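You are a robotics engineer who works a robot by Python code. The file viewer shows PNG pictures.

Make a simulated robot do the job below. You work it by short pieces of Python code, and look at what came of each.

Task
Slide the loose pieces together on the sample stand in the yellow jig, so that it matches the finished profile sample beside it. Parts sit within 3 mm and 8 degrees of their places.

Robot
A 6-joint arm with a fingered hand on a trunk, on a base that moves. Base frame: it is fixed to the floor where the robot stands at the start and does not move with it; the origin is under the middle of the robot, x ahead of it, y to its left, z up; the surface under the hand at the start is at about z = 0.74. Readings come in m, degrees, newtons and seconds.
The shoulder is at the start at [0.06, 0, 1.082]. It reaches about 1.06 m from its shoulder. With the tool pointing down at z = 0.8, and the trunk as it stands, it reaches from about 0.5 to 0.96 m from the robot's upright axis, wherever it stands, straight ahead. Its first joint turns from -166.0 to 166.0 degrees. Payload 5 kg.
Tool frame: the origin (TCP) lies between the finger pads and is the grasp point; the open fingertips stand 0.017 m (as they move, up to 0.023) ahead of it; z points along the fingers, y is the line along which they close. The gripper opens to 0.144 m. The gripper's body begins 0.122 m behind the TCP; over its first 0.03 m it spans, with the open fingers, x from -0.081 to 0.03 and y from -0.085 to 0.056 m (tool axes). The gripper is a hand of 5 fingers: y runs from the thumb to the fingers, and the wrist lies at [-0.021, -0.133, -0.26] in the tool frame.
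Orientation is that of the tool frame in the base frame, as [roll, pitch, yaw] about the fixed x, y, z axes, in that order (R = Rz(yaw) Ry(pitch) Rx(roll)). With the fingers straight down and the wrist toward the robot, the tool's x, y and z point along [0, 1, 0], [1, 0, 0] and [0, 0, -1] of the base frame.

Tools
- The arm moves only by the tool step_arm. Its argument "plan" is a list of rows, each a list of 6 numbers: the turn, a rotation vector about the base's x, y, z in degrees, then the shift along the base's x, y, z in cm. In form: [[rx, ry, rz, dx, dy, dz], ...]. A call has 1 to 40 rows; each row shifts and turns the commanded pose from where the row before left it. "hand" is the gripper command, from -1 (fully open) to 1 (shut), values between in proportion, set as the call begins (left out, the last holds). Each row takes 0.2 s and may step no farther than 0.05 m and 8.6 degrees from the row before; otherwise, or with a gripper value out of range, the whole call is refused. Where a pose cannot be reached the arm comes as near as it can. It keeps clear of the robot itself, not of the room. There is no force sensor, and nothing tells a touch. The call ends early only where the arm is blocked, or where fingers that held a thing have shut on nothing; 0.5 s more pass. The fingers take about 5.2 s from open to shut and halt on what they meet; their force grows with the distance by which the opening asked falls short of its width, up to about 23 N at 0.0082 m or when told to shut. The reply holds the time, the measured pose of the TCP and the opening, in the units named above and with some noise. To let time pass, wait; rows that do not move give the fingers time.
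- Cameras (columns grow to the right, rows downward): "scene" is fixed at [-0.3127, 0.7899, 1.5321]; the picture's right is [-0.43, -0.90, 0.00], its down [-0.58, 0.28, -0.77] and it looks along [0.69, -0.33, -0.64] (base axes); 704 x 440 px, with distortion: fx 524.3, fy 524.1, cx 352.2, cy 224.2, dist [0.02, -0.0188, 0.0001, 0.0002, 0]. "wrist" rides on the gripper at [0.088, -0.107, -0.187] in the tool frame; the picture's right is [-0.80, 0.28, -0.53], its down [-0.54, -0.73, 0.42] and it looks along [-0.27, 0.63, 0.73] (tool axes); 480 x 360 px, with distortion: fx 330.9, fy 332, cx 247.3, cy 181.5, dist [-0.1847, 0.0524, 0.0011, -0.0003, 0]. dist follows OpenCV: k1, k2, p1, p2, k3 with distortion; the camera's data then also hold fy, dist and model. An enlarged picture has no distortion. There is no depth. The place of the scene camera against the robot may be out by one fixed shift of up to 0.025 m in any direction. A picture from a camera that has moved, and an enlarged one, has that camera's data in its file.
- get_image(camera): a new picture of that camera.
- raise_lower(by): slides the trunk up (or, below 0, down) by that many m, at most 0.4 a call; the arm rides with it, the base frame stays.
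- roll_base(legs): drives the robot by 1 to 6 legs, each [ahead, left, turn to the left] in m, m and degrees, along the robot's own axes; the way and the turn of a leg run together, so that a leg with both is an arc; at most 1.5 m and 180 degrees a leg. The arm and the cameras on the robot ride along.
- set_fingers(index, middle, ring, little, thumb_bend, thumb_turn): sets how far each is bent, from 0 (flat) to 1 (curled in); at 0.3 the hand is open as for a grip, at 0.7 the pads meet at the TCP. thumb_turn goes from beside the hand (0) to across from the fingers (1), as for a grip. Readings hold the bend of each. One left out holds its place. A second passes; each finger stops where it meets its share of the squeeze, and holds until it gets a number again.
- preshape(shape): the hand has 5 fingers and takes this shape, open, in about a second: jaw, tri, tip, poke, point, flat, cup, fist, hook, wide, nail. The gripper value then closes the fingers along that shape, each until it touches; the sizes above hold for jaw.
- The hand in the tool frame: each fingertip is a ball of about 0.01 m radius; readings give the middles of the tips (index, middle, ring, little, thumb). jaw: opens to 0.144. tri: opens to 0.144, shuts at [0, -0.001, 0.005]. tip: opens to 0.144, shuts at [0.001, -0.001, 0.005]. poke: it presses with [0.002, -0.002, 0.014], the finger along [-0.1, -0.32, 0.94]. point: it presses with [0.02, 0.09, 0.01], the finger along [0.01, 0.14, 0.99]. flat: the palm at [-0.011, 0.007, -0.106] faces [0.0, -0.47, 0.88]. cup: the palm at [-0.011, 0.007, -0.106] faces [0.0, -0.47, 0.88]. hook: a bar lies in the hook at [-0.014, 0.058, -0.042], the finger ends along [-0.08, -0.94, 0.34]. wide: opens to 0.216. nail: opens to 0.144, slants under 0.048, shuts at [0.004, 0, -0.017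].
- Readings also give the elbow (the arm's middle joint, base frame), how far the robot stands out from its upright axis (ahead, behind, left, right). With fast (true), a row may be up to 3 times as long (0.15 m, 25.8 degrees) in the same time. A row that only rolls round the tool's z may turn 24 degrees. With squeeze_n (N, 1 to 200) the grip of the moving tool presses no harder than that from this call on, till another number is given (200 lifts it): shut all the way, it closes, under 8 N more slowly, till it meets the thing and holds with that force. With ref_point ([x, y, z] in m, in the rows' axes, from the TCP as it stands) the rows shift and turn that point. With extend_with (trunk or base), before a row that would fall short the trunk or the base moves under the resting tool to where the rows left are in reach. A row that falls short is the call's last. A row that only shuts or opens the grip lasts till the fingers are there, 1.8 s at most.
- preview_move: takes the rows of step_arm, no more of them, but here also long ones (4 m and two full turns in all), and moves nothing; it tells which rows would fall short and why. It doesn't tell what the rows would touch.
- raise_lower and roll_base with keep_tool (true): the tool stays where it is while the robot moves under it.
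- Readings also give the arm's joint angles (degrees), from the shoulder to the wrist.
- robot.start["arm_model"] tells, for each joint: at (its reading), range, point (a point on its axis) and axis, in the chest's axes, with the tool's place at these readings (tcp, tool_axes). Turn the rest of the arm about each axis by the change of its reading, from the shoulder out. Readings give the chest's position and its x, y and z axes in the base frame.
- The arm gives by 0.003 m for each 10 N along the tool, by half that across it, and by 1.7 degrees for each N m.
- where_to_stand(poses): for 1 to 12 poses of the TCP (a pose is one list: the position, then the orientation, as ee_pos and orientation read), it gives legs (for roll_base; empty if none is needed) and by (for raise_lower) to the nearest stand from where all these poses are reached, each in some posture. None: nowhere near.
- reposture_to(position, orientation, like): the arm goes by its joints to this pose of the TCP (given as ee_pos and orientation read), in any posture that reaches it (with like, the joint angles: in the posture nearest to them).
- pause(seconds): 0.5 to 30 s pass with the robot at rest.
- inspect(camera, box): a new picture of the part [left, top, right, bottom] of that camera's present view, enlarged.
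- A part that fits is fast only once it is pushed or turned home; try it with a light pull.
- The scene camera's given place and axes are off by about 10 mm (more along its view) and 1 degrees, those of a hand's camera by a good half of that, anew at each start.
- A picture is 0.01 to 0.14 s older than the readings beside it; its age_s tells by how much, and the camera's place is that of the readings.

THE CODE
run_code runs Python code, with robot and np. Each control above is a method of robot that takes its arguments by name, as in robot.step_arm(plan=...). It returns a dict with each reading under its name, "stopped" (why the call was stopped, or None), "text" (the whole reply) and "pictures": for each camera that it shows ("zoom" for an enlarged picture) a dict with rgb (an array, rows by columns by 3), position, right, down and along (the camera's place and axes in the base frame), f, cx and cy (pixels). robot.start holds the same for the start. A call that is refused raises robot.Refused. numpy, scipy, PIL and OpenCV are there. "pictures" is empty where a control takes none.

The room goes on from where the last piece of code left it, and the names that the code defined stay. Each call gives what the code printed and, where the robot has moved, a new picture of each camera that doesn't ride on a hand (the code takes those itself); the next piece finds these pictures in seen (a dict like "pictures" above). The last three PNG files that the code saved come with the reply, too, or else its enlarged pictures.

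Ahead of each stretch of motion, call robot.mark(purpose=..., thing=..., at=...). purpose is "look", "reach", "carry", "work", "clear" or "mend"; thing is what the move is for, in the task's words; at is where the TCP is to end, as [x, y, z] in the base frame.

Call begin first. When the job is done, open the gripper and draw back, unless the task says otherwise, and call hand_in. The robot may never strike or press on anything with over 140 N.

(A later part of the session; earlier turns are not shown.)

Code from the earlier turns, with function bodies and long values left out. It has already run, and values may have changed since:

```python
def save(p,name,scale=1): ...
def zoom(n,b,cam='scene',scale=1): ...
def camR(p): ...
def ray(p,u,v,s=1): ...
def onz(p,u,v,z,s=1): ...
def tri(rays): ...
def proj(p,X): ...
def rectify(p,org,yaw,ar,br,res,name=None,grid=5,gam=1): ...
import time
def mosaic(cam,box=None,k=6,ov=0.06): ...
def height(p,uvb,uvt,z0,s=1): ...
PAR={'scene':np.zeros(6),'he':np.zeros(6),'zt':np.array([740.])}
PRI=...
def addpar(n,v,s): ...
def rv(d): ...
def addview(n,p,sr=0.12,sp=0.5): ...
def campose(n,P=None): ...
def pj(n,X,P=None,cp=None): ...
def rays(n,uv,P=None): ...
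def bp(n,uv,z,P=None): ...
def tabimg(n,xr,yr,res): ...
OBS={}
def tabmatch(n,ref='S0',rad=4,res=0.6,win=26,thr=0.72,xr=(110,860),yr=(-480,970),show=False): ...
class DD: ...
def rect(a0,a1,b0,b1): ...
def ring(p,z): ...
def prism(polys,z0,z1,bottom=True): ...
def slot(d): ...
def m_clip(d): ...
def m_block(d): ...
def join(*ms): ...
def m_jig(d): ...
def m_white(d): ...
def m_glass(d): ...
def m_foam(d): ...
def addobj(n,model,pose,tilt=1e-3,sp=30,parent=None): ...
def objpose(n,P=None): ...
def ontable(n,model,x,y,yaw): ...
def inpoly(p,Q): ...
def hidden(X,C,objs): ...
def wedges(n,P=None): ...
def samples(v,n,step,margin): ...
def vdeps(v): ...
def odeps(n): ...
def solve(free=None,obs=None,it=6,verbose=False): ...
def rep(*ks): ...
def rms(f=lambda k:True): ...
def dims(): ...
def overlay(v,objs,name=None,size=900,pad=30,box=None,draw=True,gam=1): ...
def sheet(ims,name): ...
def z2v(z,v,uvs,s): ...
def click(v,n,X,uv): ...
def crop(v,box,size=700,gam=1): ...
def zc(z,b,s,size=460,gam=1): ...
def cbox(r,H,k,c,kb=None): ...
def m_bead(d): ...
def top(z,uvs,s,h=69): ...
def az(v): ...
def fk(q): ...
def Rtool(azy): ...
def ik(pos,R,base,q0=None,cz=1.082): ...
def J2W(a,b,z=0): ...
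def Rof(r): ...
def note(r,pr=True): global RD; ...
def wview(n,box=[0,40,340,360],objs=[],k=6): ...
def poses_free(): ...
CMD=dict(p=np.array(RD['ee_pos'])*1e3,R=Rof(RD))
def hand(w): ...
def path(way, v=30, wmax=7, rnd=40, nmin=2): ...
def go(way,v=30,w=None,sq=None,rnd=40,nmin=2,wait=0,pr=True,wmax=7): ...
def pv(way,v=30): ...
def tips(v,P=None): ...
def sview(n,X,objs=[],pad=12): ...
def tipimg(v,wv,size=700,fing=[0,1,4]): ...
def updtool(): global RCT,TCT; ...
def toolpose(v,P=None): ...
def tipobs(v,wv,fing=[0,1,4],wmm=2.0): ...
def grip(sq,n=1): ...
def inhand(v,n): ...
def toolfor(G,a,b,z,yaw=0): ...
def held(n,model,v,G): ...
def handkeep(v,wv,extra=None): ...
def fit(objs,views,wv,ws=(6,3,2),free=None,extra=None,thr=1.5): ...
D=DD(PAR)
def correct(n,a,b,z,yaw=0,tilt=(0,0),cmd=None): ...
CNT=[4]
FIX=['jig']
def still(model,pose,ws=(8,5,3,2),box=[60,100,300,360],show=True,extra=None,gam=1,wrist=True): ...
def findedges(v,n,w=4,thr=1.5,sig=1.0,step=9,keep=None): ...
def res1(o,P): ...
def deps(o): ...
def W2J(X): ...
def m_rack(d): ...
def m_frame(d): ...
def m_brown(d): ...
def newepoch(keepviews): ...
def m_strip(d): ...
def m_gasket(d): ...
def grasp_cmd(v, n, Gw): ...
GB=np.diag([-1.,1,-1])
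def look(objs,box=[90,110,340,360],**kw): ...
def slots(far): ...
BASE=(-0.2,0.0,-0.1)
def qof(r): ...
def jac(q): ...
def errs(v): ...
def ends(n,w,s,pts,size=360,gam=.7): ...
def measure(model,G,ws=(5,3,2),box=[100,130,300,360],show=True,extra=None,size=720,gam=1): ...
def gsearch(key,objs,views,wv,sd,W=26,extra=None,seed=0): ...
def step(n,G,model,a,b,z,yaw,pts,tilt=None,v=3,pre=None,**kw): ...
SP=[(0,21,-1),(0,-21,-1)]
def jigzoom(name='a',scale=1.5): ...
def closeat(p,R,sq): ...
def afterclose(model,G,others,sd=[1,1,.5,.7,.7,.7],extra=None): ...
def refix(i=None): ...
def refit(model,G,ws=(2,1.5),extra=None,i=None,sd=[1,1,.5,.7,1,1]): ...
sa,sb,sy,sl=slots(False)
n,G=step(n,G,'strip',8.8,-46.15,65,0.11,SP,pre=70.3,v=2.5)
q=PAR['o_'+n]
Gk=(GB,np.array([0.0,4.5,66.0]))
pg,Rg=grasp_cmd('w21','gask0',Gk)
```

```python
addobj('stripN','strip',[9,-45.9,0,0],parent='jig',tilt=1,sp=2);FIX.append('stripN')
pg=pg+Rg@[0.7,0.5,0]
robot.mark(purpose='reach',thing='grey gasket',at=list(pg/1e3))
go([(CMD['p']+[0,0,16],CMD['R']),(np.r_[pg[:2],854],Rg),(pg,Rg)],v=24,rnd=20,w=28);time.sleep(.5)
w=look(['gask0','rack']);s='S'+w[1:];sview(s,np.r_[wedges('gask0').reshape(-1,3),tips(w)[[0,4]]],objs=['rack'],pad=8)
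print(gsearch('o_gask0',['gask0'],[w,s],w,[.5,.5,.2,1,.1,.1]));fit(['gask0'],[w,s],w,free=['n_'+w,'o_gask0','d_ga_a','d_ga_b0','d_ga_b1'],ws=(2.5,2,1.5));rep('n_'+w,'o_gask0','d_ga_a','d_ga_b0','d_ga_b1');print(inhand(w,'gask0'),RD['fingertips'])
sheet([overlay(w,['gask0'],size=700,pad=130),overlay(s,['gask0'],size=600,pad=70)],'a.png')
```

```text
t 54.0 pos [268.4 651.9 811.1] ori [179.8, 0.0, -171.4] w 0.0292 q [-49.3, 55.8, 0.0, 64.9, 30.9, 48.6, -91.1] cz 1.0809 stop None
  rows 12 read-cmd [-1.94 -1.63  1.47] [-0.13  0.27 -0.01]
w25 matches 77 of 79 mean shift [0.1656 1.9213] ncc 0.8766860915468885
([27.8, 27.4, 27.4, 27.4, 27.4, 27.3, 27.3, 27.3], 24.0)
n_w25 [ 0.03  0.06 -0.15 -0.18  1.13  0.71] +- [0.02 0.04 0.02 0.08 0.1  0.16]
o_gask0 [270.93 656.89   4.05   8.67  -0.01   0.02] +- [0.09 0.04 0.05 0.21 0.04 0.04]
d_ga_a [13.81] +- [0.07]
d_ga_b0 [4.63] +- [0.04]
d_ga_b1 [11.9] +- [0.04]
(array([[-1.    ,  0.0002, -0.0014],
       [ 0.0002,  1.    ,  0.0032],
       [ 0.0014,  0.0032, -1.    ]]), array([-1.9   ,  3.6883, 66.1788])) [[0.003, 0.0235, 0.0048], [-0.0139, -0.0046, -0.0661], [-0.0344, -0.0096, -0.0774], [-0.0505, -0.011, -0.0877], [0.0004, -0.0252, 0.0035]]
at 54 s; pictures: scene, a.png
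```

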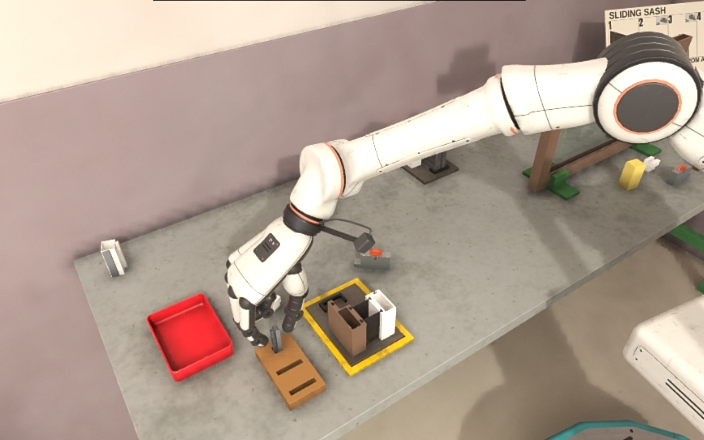

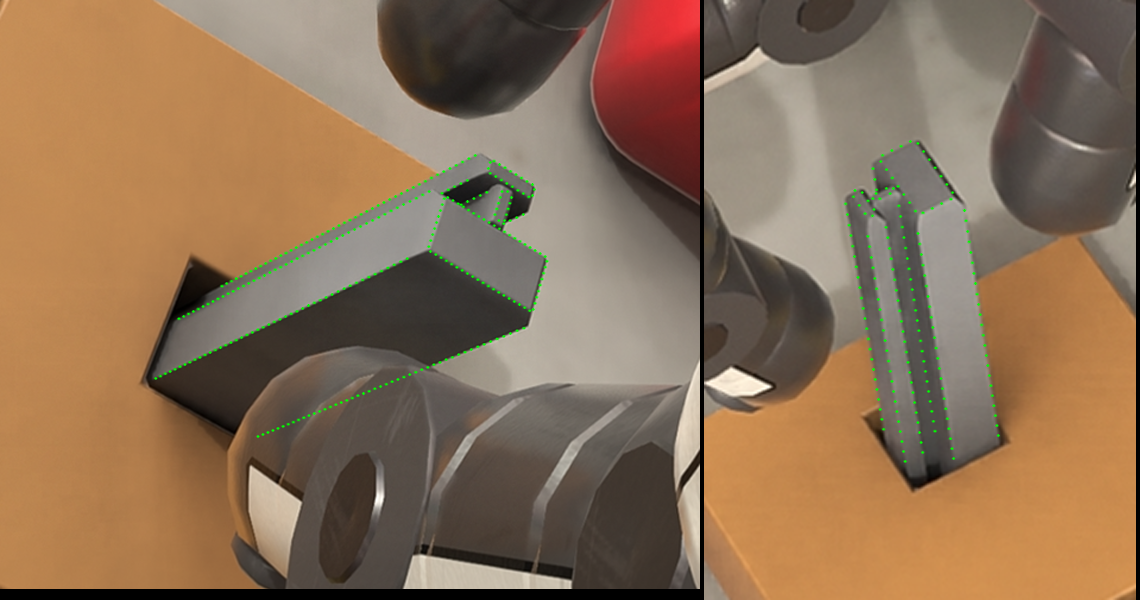

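```python
Gk=(GB@rv([0,0,3]),np.array([1.2,4.4,66.0]));print(Gk[0])
pg,Rg=grasp_cmd(w,'gask0',Gk)
go([(pg,Rg)],v=4,w=20);time.sleep(.5)
w=look(['gask0','rack']);print(gsearch('n_'+w,['gask0'],[w],w,[.03,.03,.03,.3,.3,.2]));fit(['gask0'],[w],w,free=['n_'+w],ws=(2,1.5));print(inhand(w,'gask0'),RD['fingertips'])
sheet([tipimg(w,w,600,fing=[0,4])],'a.png')
```

```text
[[-0.9986  0.0523  0.    ]
 [ 0.0523  0.9986  0.    ]
 [ 0.      0.     -1.    ]]
t 54.9 pos [272.7 652.7 809.8] ori [179.9, -0.2, -174.3] w 0.0243 q [-49.3, 55.4, 0.0, 65.6, 31.1, 46.5, -87.8] cz 1.0809 stop None
  rows 2 read-cmd [-0.65 -0.73  0.34] [-0.05  0.41  0.07]
w26 matches 73 of 75 mean shift [ 0.6947 -2.7918] ncc 0.9123213977029879
([12.9, 12.8, 12.6, 12.6, 12.6, 12.5, 12.4, 12.1], 1.9)
(array([[-0.9986,  0.0522,  0.0001],
       [ 0.0522,  0.9986, -0.    ],
       [-0.0001, -0.    , -1.    ]]), array([ 1.6331,  4.42  , 66.3215])) [[0.0048, 0.0147, 0.0048], [-0.0161, -0.0056, -0.0719], [-0.0351, -0.0096, -0.0839], [-0.0504, -0.0108, -0.0919], [0.0016, -0.0176, 0.0034]]
at 55 s; pictures: scene, a.png
```

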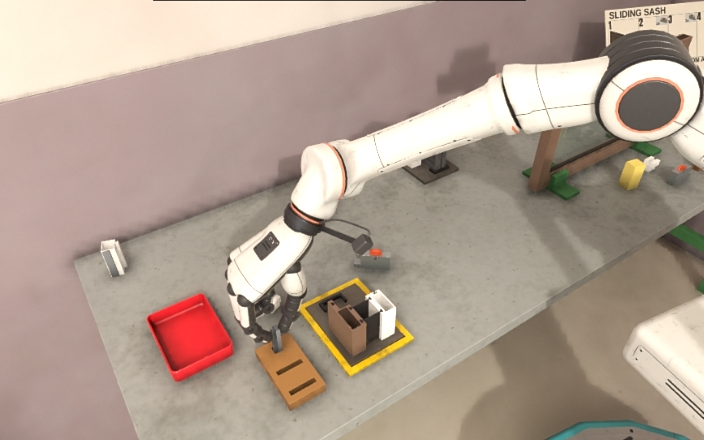

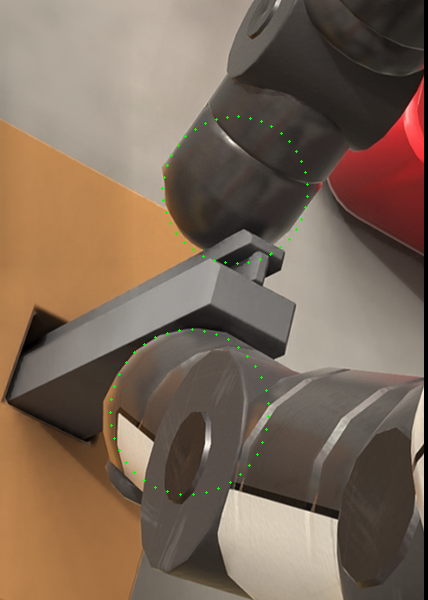

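```python
print(RD['text'][:330])
r=note(robot.pause(seconds=0.5));print(r['bend'],r['fingertips'])
w,n,G=afterclose('gasket',inhand(w,'gask0'),['rack'],sd=[.7,.7,.3,2,1,1])
Ro,to=objpose(n);print('tips in gasket frame',(tips(w)[[0,4]]-to)@Ro)
sheet([tipimg(w,w,600,fing=[0,4]),tipimg('S'+w[1:],w,700,fing=[0,4])],'b.png')
```

```text
time_s: 54.9
ee_pos: [0.2727, 0.6527, 0.8098]
orientation: [179.9, -0.2, -174.3]
grip_width: 0.0243
shape: tip
bend: [0.69, 0.95, 0.97, 0.98, 0.64, 1.0]
fingertips: [[0.0048, 0.0147, 0.0048], [-0.0161, -0.0056, -0.0719], [-0.0351, -0.0096, -0.0839], [-0.0504, -0.0108, -0.0919], [0.0016, -0.0176, 0.0034]]
joint angles: [-49.3, 55
t 55.4 pos [272.7 652.6 809.5] ori [179.9, -0.2, -174.3] w 0.0235 q [-49.3, 55.5, 0.0, 65.7, 31.1, 46.5, -87.9] cz 1.0809 stop None
[0.68, 0.96, 0.97, 0.98, 0.64, 1.0] [[0.003, 0.016, 0.0042], [-0.0133, -0.0051, -0.073], [-0.0351, -0.0096, -0.0839], [-0.0504, -0.0108, -0.0919], [-0.0004, -0.017, 0.0035]]
w27 matches 83 of 84 mean shift [ 0.0201 -0.3398] ncc 0.8914704976311649
([25.1, 25.1, 25.1, 25.1, 25.0, 24.9, 21.9, 18.3], 8.7)
o_gasket27 [ 80.42 108.08  -4.51   2.04  -1.16   0.16] +- [0.09 0.09 0.1  0.16 0.1  0.11]
w27/S0 n166 0.13; w27/gasket27 n113 0.44; S27/gasket27 n72 0.25
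in hand [ 2.03  4.04 65.35] moved [ 0.39 -0.38 -0.97] [ 1.18 -0.01 -1.94]
tips in gasket frame [[ -0.0055  10.7437  61.3852]
 [  0.5428 -22.4338  61.4038]]
at 55 s; pictures: scene, a.png, b.png
```

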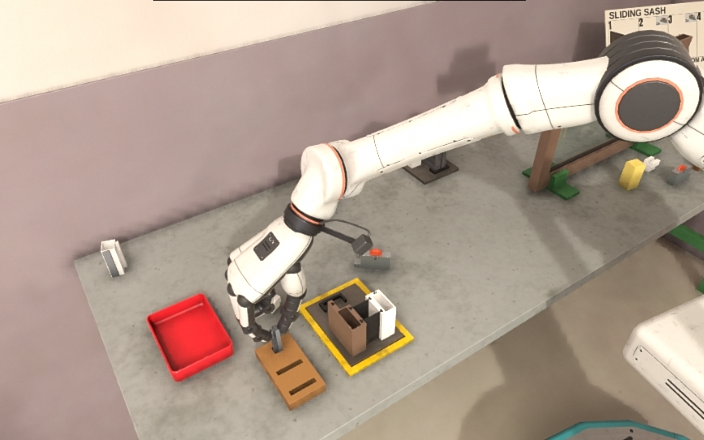

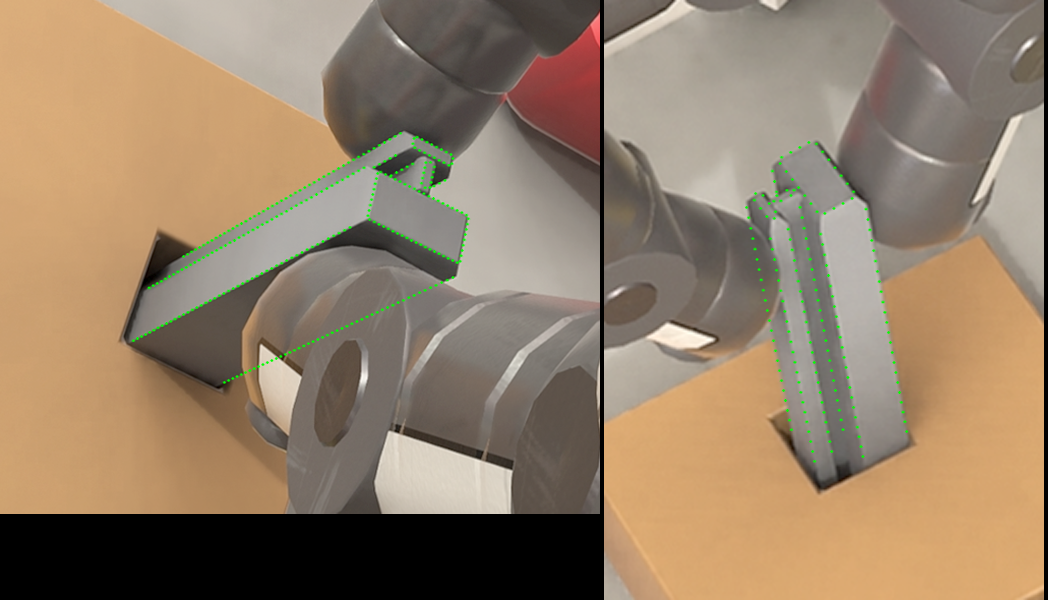

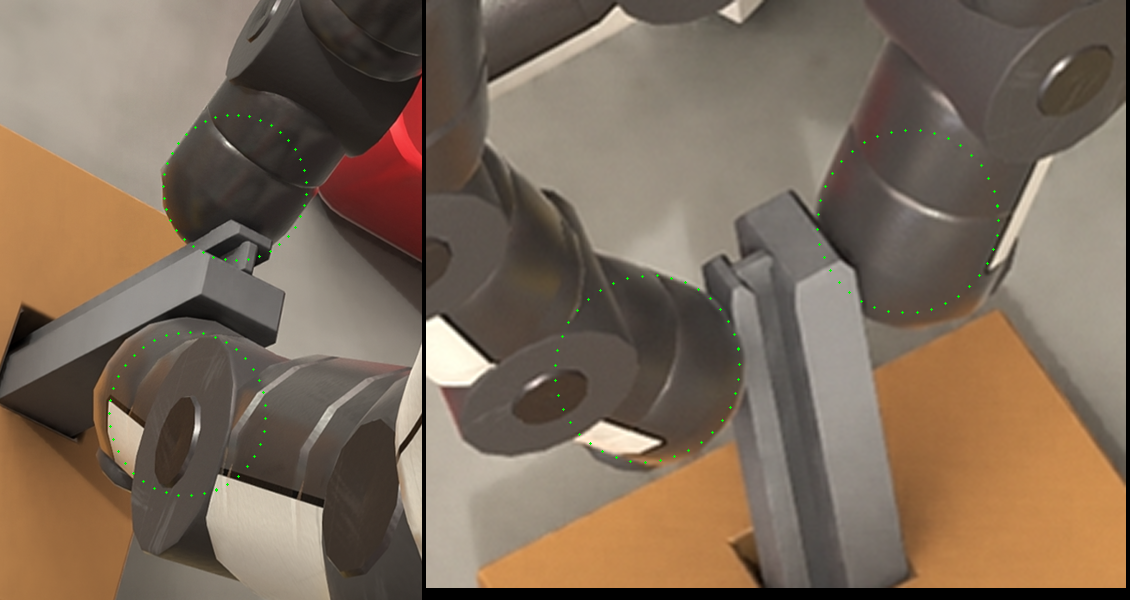

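```python
grip(5);time.sleep(.6)
w,n,G=afterclose('gasket',G,['rack'],sd=[.7,.7,.3,2,1,1])
Ro,to=objpose(n);print('tips in gasket frame',(tips(w)[[0,4]]-to)@Ro)
```

```text
t 56.7 pos [272.7 652.7 809.9] ori [179.9, -0.2, -174.3] w 0.0146 q [-49.3, 55.4, 0.0, 65.7, 31.1, 46.5, -87.9] cz 1.0809 stop None
[[0.0013, 0.0168, 0.0053], [-0.0119, -0.0049, -0.0779], [-0.0349, -0.009, -0.0895], [-0.0526, -0.0096, -0.0979], [0.0001, -0.0146, 0.0045]] [-0.65 -0.73  0.44]
w28 matches 89 of 90 mean shift [0.0154 0.0114] ncc 0.9007723673006122
([25.2, 25.2, 25.2, 25.1, 24.4, 24.2, 24.0, 17.7], 4.8)
o_gasket28 [ 81.1  107.96  -4.89  -0.77  -2.99  -0.32] +- [0.08 0.09 0.1  0.16 0.11 0.1 ]
w28/S0 n178 0.11; w28/gasket28 n111 0.41; S28/gasket28 n73 0.20
in hand [ 1.35  3.74 66.08] moved [-0.68 -0.29  0.72] [ 1.8  -0.52  2.78]
tips in gasket frame [[  0.91     9.8399  61.3716]
 [  0.9307 -21.5817  60.5227]]
at 57 s; pictures: scene, a.png
```

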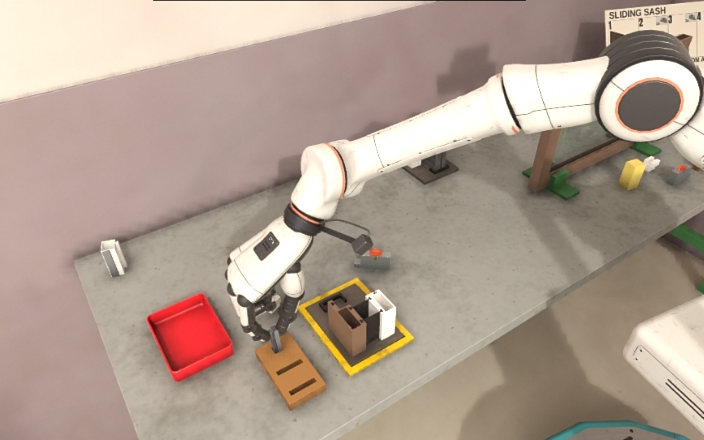

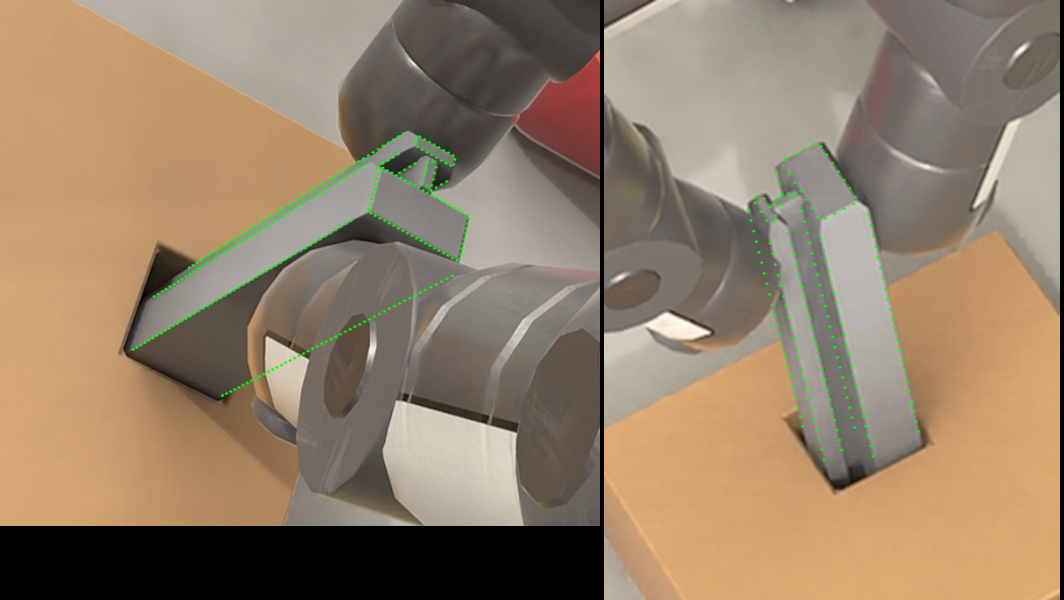

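```python
ka,kb=D.sg,-D.lipT+D.nd+D.cd/2;print(ka,kb)
pt,Rt=toolfor(G,ka,kb+1.0,75.5,0)
robot.mark(purpose='carry',thing='grey gasket',at=list(toolfor(G,ka,kb,22,0)[0]/1e3))
p0=CMD['p'].copy()
go([(p0+[0,0,96],CMD['R']),(np.r_[pt[:2],p0[2]+96],Rt),(pt,Rt)],v=20,rnd=45);time.sleep(.6)
KP=[(0,-3,-1),(0,-5,66)]
n,G=measure('gasket',G,size=600);i=CNT[0];ends(n,'w%d'%i,'S%d'%i,KP);print(np.array(RD['fingertips'])[[0,4]].ravel()*1e3)
```

```text
69.17773268910666 -4.289598925013224
t 59.8 pos [280.3 536.3 892.5] ori [177.4, -0.8, -173.6] w 0.0145 q [-40.5, 36.5, 0.0, 87.5, 36.9, 51.2, -102.9] cz 1.0809 stop None
  rows 13 read-cmd [ 1.15 -1.17  2.2 ] [-0.43  0.29 -0.12]
w29 matches 26 of 26 mean shift [-1.2163 -0.406 ] ncc 0.9362845718860626
stand moved [ 0.02  0.03 -0.06] white [ 26.36 -77.32  -0.  ]
if unmoved in hand [69.34 -5.23 76.58 -0.09 -0.31  0.37]
([33.3, 33.3, 33.3, 33.3, 33.3, 33.3, 33.2, 33.2], 25.4)
o_gasket29 [69.63 -5.24 76.2  -0.17 -0.43  0.18] +- [0.04 0.04 0.07 0.15 0.05 0.05]
w29/S0 n52 0.09; S29/jig n212 0.31; S29/white10 n149 0.40; w29/jig n694 0.45; w29/white10 n274 0.45; w29/gasket29 n148 0.37; S29/gasket29 n105 0.25
moved in hand [-0.3  -0.01  0.38] [ 0.11 -0.2   0.07]  tool-cmd (jig axes) [ 0.59 -1.63  1.11] [-0.31  0.37 -0.15]
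[  1.3  16.8   5.3   0.1 -14.6   4.5]
at 60 s; pictures: scene, a.png, b.png
```

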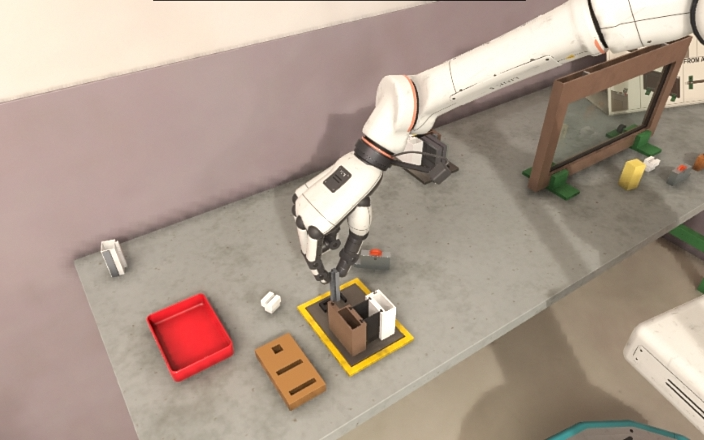

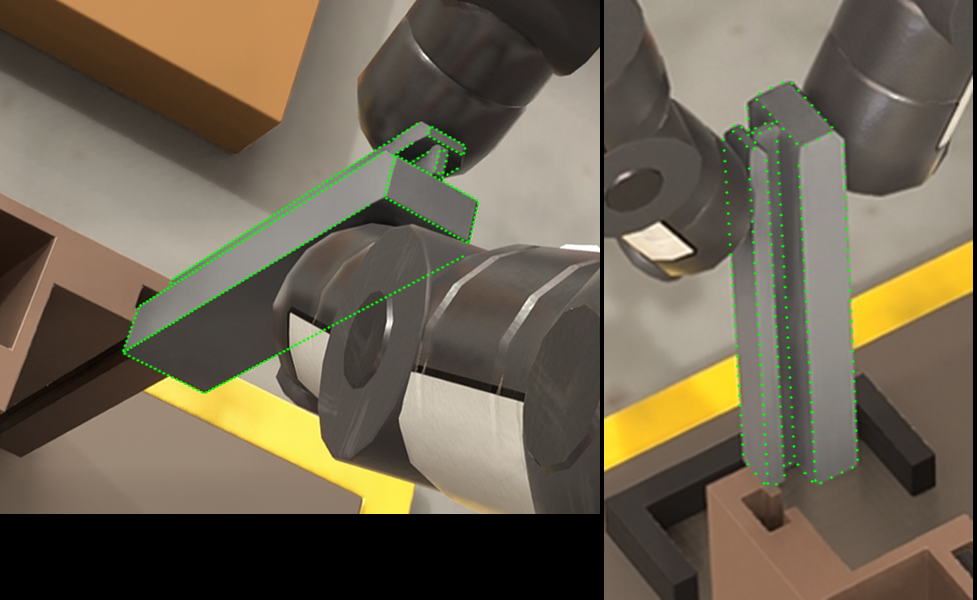

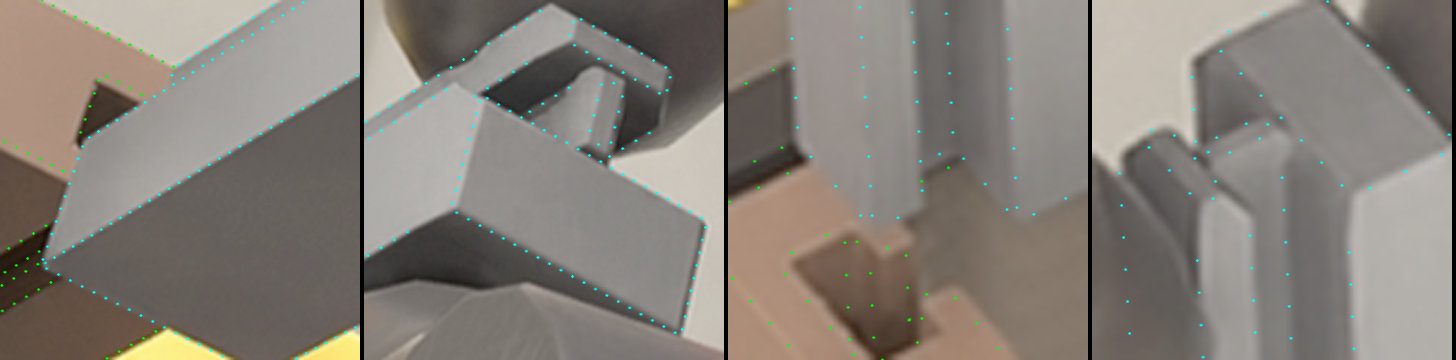

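```python
n,G=step(n,G,'gasket',ka+0.1,kb,71.0,-0.17,KP,pre=74.5,v=3)
```

```text
t 60.4 pos [278.5 536.5 885.1] ori [177.4, -0.8, -173.6] w 0.0145 q [-40.7, 36.8, 0.0, 87.6, 37.3, 50.7, -103.1] cz 1.0809 stop None
  rows 2 read-cmd [-0.16 -1.86 -0.01] [-0.43  0.29 -0.12]
[  1.3  16.8   5.3   0.1 -14.6   4.5]
w30 matches 23 of 23 mean shift [-0.6375 -1.0586] ncc 0.865622701852218
stand moved [ 0.   -0.01  0.01] white [ 26.36 -77.32  -0.  ]
if unmoved in hand [68.69 -4.19 71.37 -0.17 -0.51  0.19]
([32.7, 32.7, 32.6, 32.6, 32.6, 32.6, 32.6, 32.5], 32.3)
o_gasket30 [68.73 -4.14 71.28 -0.17 -0.52  0.2 ] +- [0.04 0.04 0.07 0.15 0.05 0.05]
w30/S0 n46 0.13; S30/jig n207 0.31; S30/white10 n151 0.38; w30/jig n691 0.44; w30/white10 n261 0.42; w30/gasket30 n148 0.37; S30/gasket30 n104 0.26
moved in hand [-0.04  0.05  0.09] [ 0.01  0.01 -0.  ]  tool-cmd (jig axes) [ 0.01 -1.44  1.48] [-0.39  0.38 -0.14]
at 60 s; pictures: scene, b.png
```

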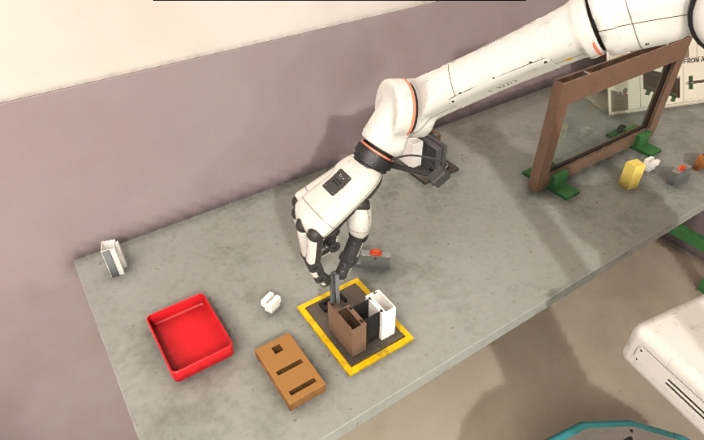

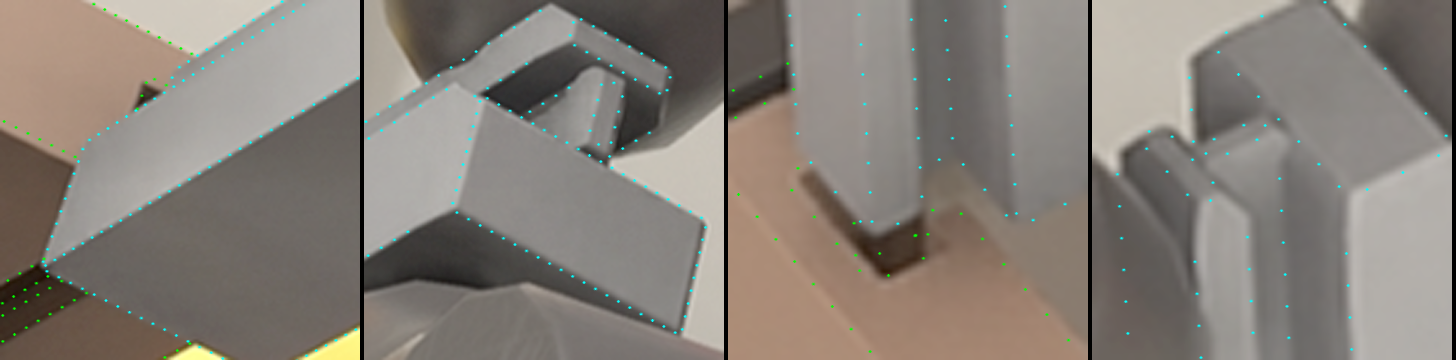

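```python
robot.mark(purpose='work',thing='grey gasket',at=list((CMD['p']-[0,0,48])/1e3))
n,G=step(n,G,'gasket',69.1,-4.45,65,-0.17,KP,pre=70.5,v=2.5)
q=PAR['o_'+n]
if q[2]<66.3 and abs(q[4:]).max()<2.5:
    go([correct(n,ka,kb,22.5,0.0,(-0.2,0))],v=9);time.sleep(.5)
    jigzoom(scale=1.2)
```

```text
t 61.5 pos [280.1 535.3 879.4] ori [177.4, -0.8, -173.6] w 0.0145 q [-40.7, 37.4, 0.0, 87.7, 38.1, 50.2, -103.8] cz 1.0809 stop None
  rows 4 read-cmd [ 1.03 -2.8   0.58] [-0.43  0.29 -0.11]
[  1.3  16.8   5.3   0.1 -14.6   4.5]
w31 matches 19 of 19 mean shift [-0.7532 -0.2587] ncc 0.9306986488794026
stand moved [-0.01 -0.01  0.01] white [ 26.38 -77.33  -0.  ]
if unmoved in hand [69.19 -4.53 64.54 -0.2  -0.49  0.22]
([30.9, 30.8, 30.8, 30.7, 30.6, 30.6, 30.6, 30.6], 30.2)
o_gasket31 [69.14 -4.54 64.57 -0.17 -0.48  0.26] +- [0.04 0.04 0.07 0.15 0.05 0.05]
w31/S0 n38 0.09; S31/jig n206 0.31; S31/white10 n151 0.38; w31/jig n699 0.45; w31/white10 n269 0.47; w31/gasket31 n148 0.31; S31/gasket31 n98 0.24
moved in hand [ 0.05 -0.01 -0.02] [-0.    0.04 -0.02]  tool-cmd (jig axes) [ 0.11 -1.55  1.02] [-0.36  0.41 -0.16]
t 63.2 pos [280.4 536.8 839.7] ori [176.8, -0.4, -173.3] w 0.0145 q [-40.4, 41.1, 0.0, 88.3, 43.6, 47.6, -109.7] cz 1.0809 stop None
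  rows 7 read-cmd [ 1.55 -1.2   2.96] [-0.1   0.18  0.01]
a {'f': 2898.9, 'cx': 281.2, 'cy': -297.6} (442, 704, 3)
at 63 s; pictures: scene, b.png, a.png
```

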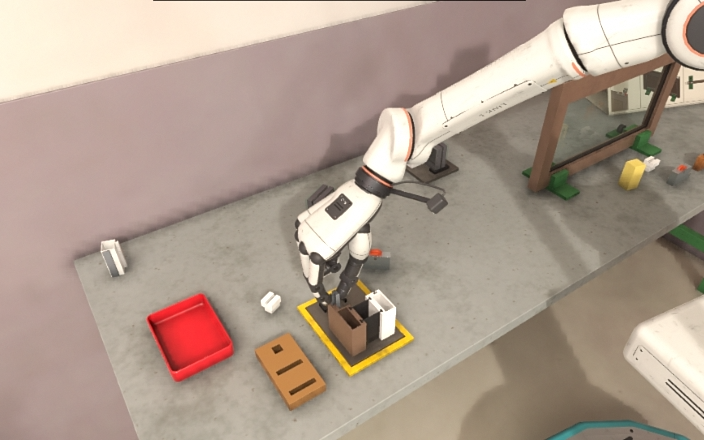

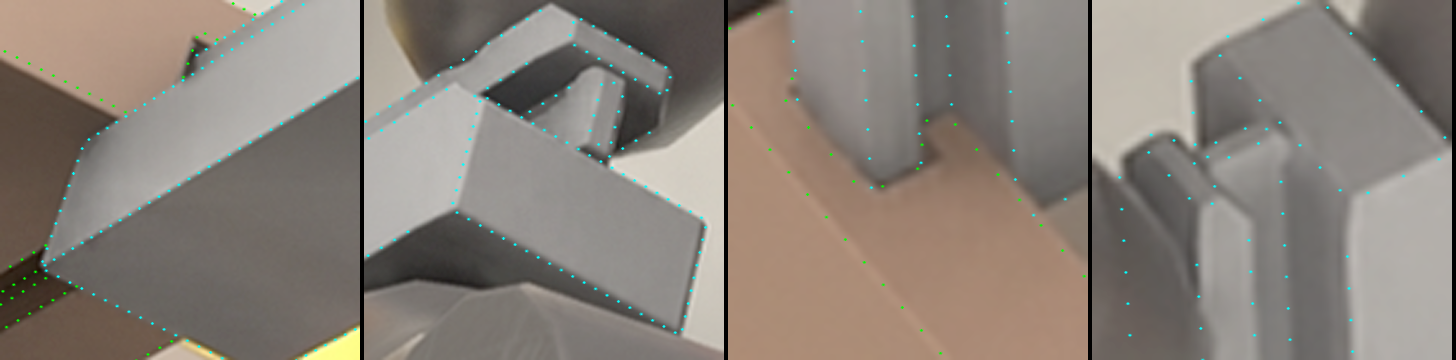

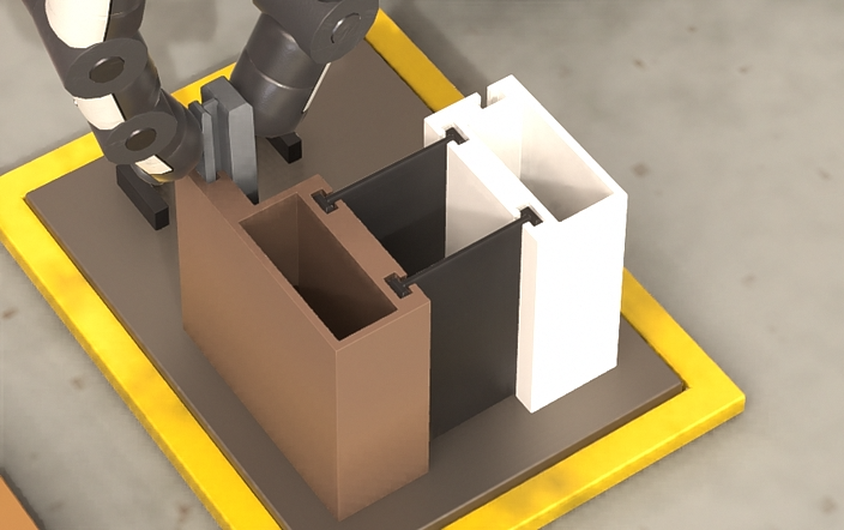

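```python
robot.mark(purpose='clear',thing='grey gasket',at=list(CMD['p']/1e3))
r=note(robot.step_arm(plan=[[0]*6],hand=hand(34)));time.sleep(0.6);print(r['fingertips'])
jigzoom('b',1.0)
zT=PAR['zt'][0]
b=bp('S0',np.array([(1137,246),(1119,235),(1413,97)])/0.4,zT+8);print('sash foot',b)
o,d=rays('S0',z2v('sign','S0',[(168,306)],1));d=d[0];t=np.dot(b[0,:2]-o[:2],d[:2])/np.dot(d[:2],d[:2]);print(o+t*d);zz=(o+t*d)[2]
print(bp('S0',z2v('sign','S0',[(639,134),(131,293)],1),zz));rep('o_foam0','o_glass0','o_bead0')
print('green foot',bp('S0',np.array([(1210,264),(1242,248)])/0.4,zT))
Gf_R=(rv([0,-8,0])@GB.T).T   # part axes in the tool frame, tool leaning away from the sash
Ro,to=objpose('foam0');Rg=Ro@Gf_R.T;print(Rg)
pg=to+[0,0,60.5]-Rg@[0.2,-1.0,4.5];Gf=(Gf_R,Rg.T@(to-pg));print(pg,Gf[1])
qq=qof(RD)
for s_ in np.linspace(0,1,6):
    qq,e=ik(CMD['p']*(1-s_)+pg*s_+[0,0,40],Rg,BASE,qq);print(np.round(qq),round(e,1))
```

```text
t 64.7 pos [280.8 536.9 839.3] ori [176.8, -0.4, -173.3] w 0.0372 q [-40.4, 41.1, 0.0, 88.3, 43.7, 47.6, -109.8] cz 1.0809 stop None
[[0.0011, 0.0271, 0.0056], [-0.0121, -0.0065, -0.0676], [-0.0359, -0.0094, -0.0797], [-0.0519, -0.0096, -0.0897], [0.0001, -0.0276, 0.0038]]
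b {'f': 2898.9, 'cx': 281.2, 'cy': -297.6} (442, 704, 3)
sash foot [[ 456.0444  -71.3951  748.0214]
 [ 479.2575  -67.4782  748.0214]
 [ 553.7823 -570.3223  748.0214]]
[ 456.579   -70.9119 1030.1073]
[[ 526.6688 -542.02   1030.1073]
 [ 479.3246  -64.0421 1030.1073]]
o_foam0 [ 386.61 -301.3     0.     -4.13    0.      0.  ] +- [0.66 0.64 0.1  0.33 0.   0.  ]
o_glass0 [600.05 433.29   0.04 -54.32   0.     0.  ] +- [0.34 0.35 0.07 0.09 0.   0.  ]
o_bead0 [620.4  884.64  -0.    83.21  -0.     0.  ] +- [0.53 0.46 0.1  0.22 0.   0.  ]
green foot [[ 407.8683 -126.0173  740.0214]
 [ 414.8937 -174.7487  740.0214]]
[[-0.9877  0.072   0.1388]
 [ 0.0713  0.9974 -0.01  ]
 [-0.1392  0.     -0.9903]]
[ 386.2538 -300.267   805.0058] [ 8.62   -1.     64.4112]
[-46.  32.  96.  39.  29. -88.] 0.0
[ -30.   21.  114.   52.   35. -118.] 0.0
[  -9.   18.  121.   47.   47. -138.] 0.0
[  12.   21.  117.   34.   61. -152.] 0.0
[  29.   32.  101.   20.   76. -163.] 0.0
[  41.   49.   73.    5.   95. -171.] 0.0
at 65 s; pictures: scene, b.png
```

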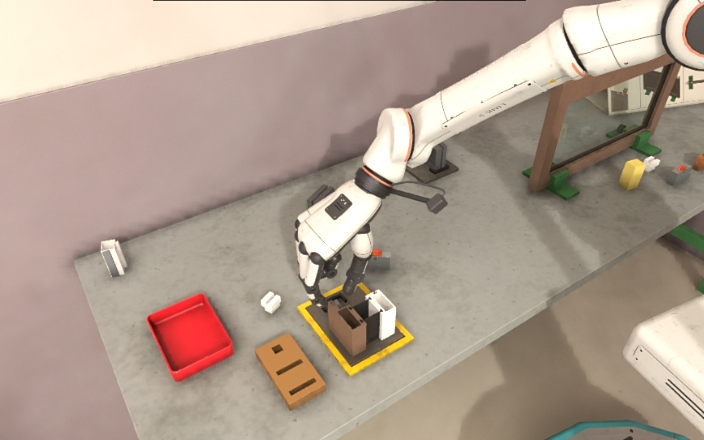

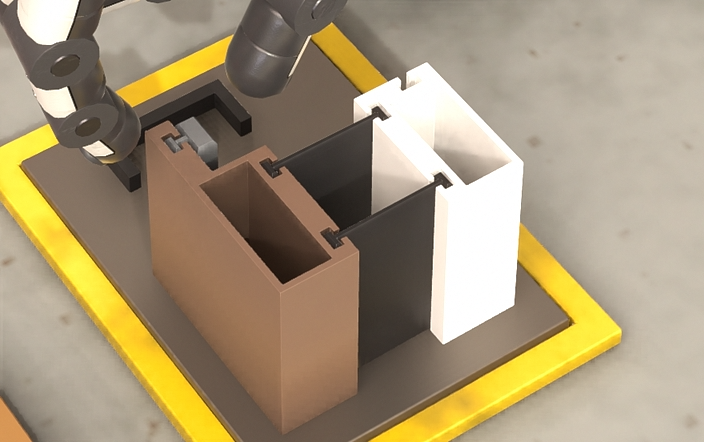

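```python
addobj('gaskF','gasket',[ka,kb,0,0],parent='jig',tilt=1,sp=2);FIX.append('gaskF')
def simpath(way,q0=None,start=None,v=40,every=3,base=None):
    global CMD
    sv=dict(CMD)
    if start: CMD.update(p=np.array(start[0],float),R=start[1])
    rows,_,_=path(way,v);p,R=CMD['p'].copy(),CMD['R'].copy();CMD.update(sv);qq=qof(RD) if q0 is None else q0;mx=0
    for i,r in enumerate(rows):
        p=p+np.array(r[3:])*10;R=rv(r[:3])@R;q2,e=ik(p,R,base or BASE,qq);mx=max(mx,abs(q2-qq).max());qq=q2
        if (every and i%every==0) or i==len(rows)-1 or e>1: print('  ',np.round(p),np.round(qq),round(e,1))
    print('  max step',round(mx,1));return qq
for lean in(0,3):
    Rg=Ro@rv([0,-lean,0])@GB.T;print('lean',lean);simpath([([340,-50,870],Rg),([386,-300,850],Rg),([386,-300,805],Rg)],every=0)
Rg=Rtool(-4.1);print('along a')
qq=simpath([([335,-50,880],Rtool(20)),([386,-300,860],Rg),([386,-300,805],Rg)],every=5)
qq=simpath([([380,-290,900],Rg),([335,-50,930],Rtool(0)),(J2W(26,-46,160),Rtool(8.6)),(J2W(26,-46,90),Rtool(8.6))],qq,([386,-300,805],Rg))
```

```text
lean 0
   [ 386. -300.  805.] [  39.   57.   64.   -1.  101. -166.] 0.0
  max step 7.9
lean 3
   [ 386. -300.  805.] [  39.   55.   67.    2.   97. -167.] 0.0
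  max step 7.6
along a
   [280. 529. 837.] [ -40.   40.   90.   45.   46. -110.] 0.0
   [297. 347. 851.] [ -26.   22.  118.   62.   34. -115.] 0.0
   [316. 152. 865.] [  -6.   10.  133.   67.   29. -114.] 0.0
   [335. -43. 879.] [  17.    7.  133.   61.   27. -106.] 0.0
   [ 373. -236.  865.] [  34.   20.  118.   57.   27. -100.] 0.0
   [ 386. -300.  805.] [  38.   31.  111.   68.   24. -107.] 0.0
  max step 6.8
   [ 385. -299.  814.] [  38.   30.  111.   65.   24. -105.] 0.0
   [ 375. -261.  903.] [ 36.  17. 116.  45.  28. -83.] 0.0
   [ 353. -144.  918.] [ 24.   5. 129.  44.  21. -71.] 0.0
   [331. -28. 929.] [  8.  -4. 137.  22.  14. -36.] 0.0
   [311.  90. 925.] [-11.  -6. 140. -32.  13.  33.] 0.0
   [290. 207. 920.] [-31.  -2. 136. -59.  23.  68.] 0.0
   [270. 324. 916.] [-46.   6. 127. -64.  32.  78.] 0.0
   [250. 442. 911.] [-57.  17. 113. -63.  41.  79.] 0.0
   [240. 496. 847.] [-61.  29. 107. -68.  40.  89.] 0.0
   [240. 496. 839.] [-61.  30. 107. -69.  39.  90.] 0.0
  max step 24.9
at 65 s; pictures: none, as the robot has not moved
```

```python
Ro,to=objpose('foam0');Rg=Ro@rv([0,0,-1.0])@rv([0,-5,0])@GB.T
pg=to+[0,0,60.5]-Rg@[0.3,-0.7,4.5];Gf=(Rg.T@Ro,Rg.T@(to-pg));print(pg,Gf[1])
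robot.mark(purpose='reach',thing='yellow foam',at=list(pg/1e3))
way=[(CMD['p']+[0,0,28],CMD['R']),([325,-130,875],Rg),(pg+[-8,0,36],Rg)]
simpath(way,every=0);pv(way+[(pg,Rg)],45)
go(way,v=45,w=50,rnd=60);time.sleep(.6)
w=look(['foam0'],box=[40,60,400,360],rad=8);s='S'+w[1:];sview(s,np.r_[wedges('foam0').reshape(-1,3),tips(w)[[0,4]]],pad=8)
print(gsearch('o_foam0',['foam0'],[w,s],w,[.5,.5,.02,.7,.01,.01]));fit(['foam0'],[w,s],w,free=['n_'+w,'o_foam0'],ws=(2.5,2));rep('n_'+w,'o_foam0');print(inhand(w,'foam0'),RD['fingertips'])
sheet([overlay(w,['foam0'],size=700,pad=130),overlay(s,['foam0'],size=600,pad=70)],'a.png')
zoom('b',[540,40,704,210],scale=1.3)
```

```text
[ 386.5785 -300.5897  805.0308] [ 5.5729 -0.7    64.7698]
   [ 379. -301.  841.] [  40.   50.   72.    3.   97. -168.] 0.0
  max step 7.9
every row is in reach
fingertips at the last pose, as now bent (base frame): [[0.389, -0.275, 0.801], [0.392, -0.309, 0.875], [0.415, -0.315, 0.888], [0.43, -0.316, 0.901], [0.384, -0.33, 0.803]]
t 70.3 pos [ 377.5 -302.9  841.6] ori [179.9, 4.7, 174.9] w 0.0515 q [40.6, 49.4, 0.0, 71.6, 2.8, 97.1, -168.2] cz 1.0823 stop None
  rows 22 read-cmd [-1.08 -2.31  0.57] [0.13 0.29 0.04]
w32 matches 124 of 134 mean shift [-2.349  -0.7176] ncc 0.8760675374538668
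([18.8, 18.7, 18.6, 18.6, 18.5, 18.4, 17.8, 14.9], 11.5)
n_w32 [ 0.03  0.17  0.   -2.13  0.63 -2.05] +- [0.02 0.03 0.01 0.06 0.05 0.09]
o_foam0 [ 386.17 -300.44    0.26   -3.26    0.     -0.  ] +- [0.04 0.04 0.06 0.08 0.   0.  ]
(array([[-0.9962,  0.0321, -0.0811],
       [ 0.0322,  0.9995, -0.0002],
       [ 0.081 , -0.0028, -0.9967]]), array([ -1.2737,   2.5402, 101.9394])) [[0.0002, 0.0353, 0.0051], [-0.0123, -0.0053, -0.0669], [-0.0341, -0.01, -0.0779], [-0.0513, -0.0125, -0.0878], [-0.0003, -0.0361, 0.0037]]
b {'f': 1367.0, 'cx': -224.4, 'cy': 478.5} (442, 704, 3)
at 70 s; pictures: scene, a.png, b.png
```

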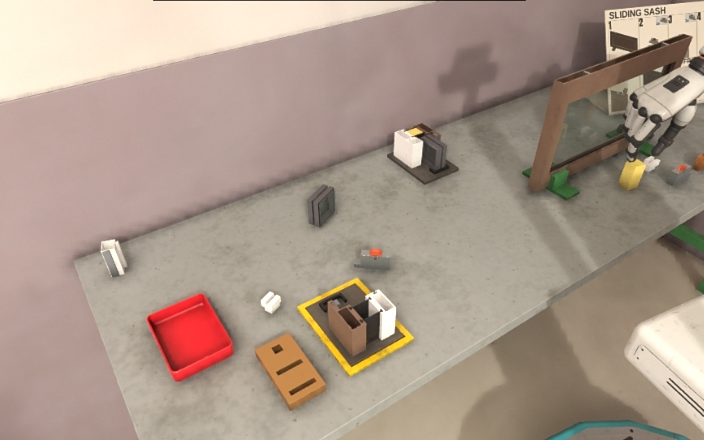

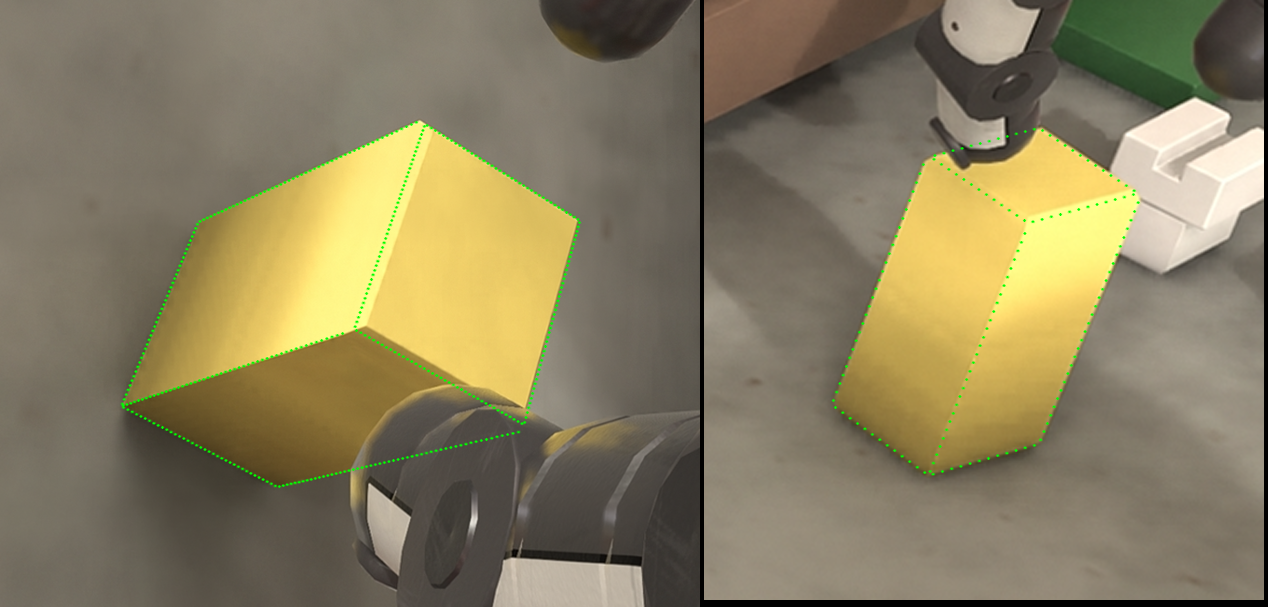

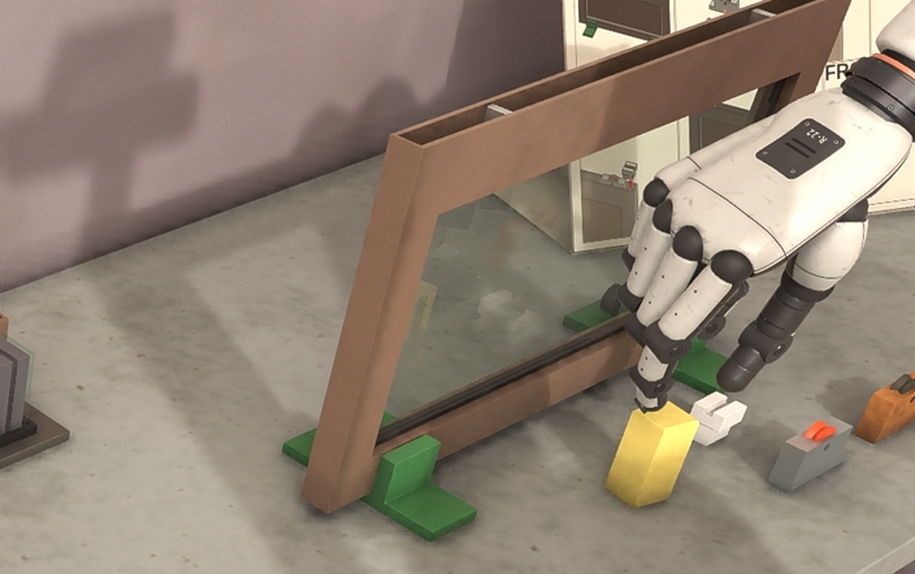

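```python
for k,(v,s_) in dict(fo_c=(1.5,.3),fo_ch=(3,.5),fo_h=(69.9,.1),fo_a=(30,.5),fo_b=(32,.5)).items(): addpar('d_'+k,v,s_)
for k in list(OBS):
    if k[2]=='sampf': OBS.pop(k)
PAR['o_foam0'][2]=0;PRI['o_foam0'][1][2]=.02
print(gsearch('o_foam0',['foam0'],[w,s],w,[.5,.5,.01,.7,.001,.001]))
for w_ in(4,3,2):
    findedges('S0','foam0',w_);fit(['foam0'],[w,s],w,free=['n_'+w,'o_foam0','d_fo_c','d_fo_ch','d_fo_h','d_fo_a','d_fo_b'],ws=(w_,))
rep('o_foam0','d_fo_c','d_fo_ch','d_fo_h','d_fo_a','d_fo_b');rms(lambda k:k[2]=='foam0')
sheet([overlay(w,['foam0'],size=600,pad=30),overlay('S0',['foam0'],size=500,pad=20)],'b.png')
Ro,to=objpose('foam0');Rg=Ro@rv([0,0,-0.7])@rv([0,-5,0])@GB.T
pg=to+[0,0,61.5]-Rg@[0.0,-0.5,4.5];Gf=(Rg.T@Ro,Rg.T@(to-pg))
go([grasp_cmd(w,'foam0',Gf)],v=12,w=44)
grip(5);time.sleep(.6)
w,n,G=afterclose('foam',Gf,[])
```

```text
([16.4, 16.4, 16.4, 16.4, 16.3, 16.3, 16.3, 16.0], 15.3)
o_foam0 [ 386.02 -300.33    0.     -3.59    0.      0.  ] +- [0.04 0.04 0.02 0.07 0.   0.  ]
d_fo_c [1.4] +- [0.03]
d_fo_ch [1.8] +- [0.09]
d_fo_h [69.98] +- [0.06]
d_fo_a [29.65] +- [0.05]
d_fo_b [32.56] +- [0.05]
S0/foam0 n77 0.27; w32/foam0 n176 0.30; S32/foam0 n71 0.27
t 72.0 pos [ 386.  -299.9  806.4] ori [180.0, 5.0, 175.3] w 0.0414 q [40.0, 53.2, 0.0, 70.2, 4.5, 94.1, -168.4] cz 1.0823 stop None
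  rows 6 read-cmd [-1.89 -1.51  0.99] [ 0.03  0.28 -0.4 ]
t 73.3 pos [ 386.  -299.9  806.3] ori [180.0, 5.0, 175.3] w 0.0286 q [40.0, 53.2, 0.0, 70.3, 4.5, 94.0, -168.4] cz 1.0823 stop None
[[0.0005, 0.0221, 0.0058], [-0.0117, -0.0054, -0.0736], [-0.0348, -0.01, -0.0843], [-0.051, -0.0103, -0.093], [-0.0004, -0.0258, 0.0042]] [-1.89 -1.51  0.89]
w33 matches 67 of 67 mean shift [1.399  0.9344] ncc 0.8601861311428582
([30.9, 30.9, 30.8, 30.8, 30.8, 30.8, 30.8, 21.4], 7.7)
o_foam33 [  50.73 -854.98   -9.    -11.27    0.82    0.19] +- [0.04 0.04 0.07 0.06 0.04 0.03]
w33/S0 n134 0.14; w33/foam33 n185 0.22; S33/foam33 n62 0.26
in hand [ 4.78 -0.55 65.6 ] moved [-0.58 -0.05 -0.17] [-0.95  0.19 -1.15]
at 73 s; pictures: scene, b.png, a.png
```

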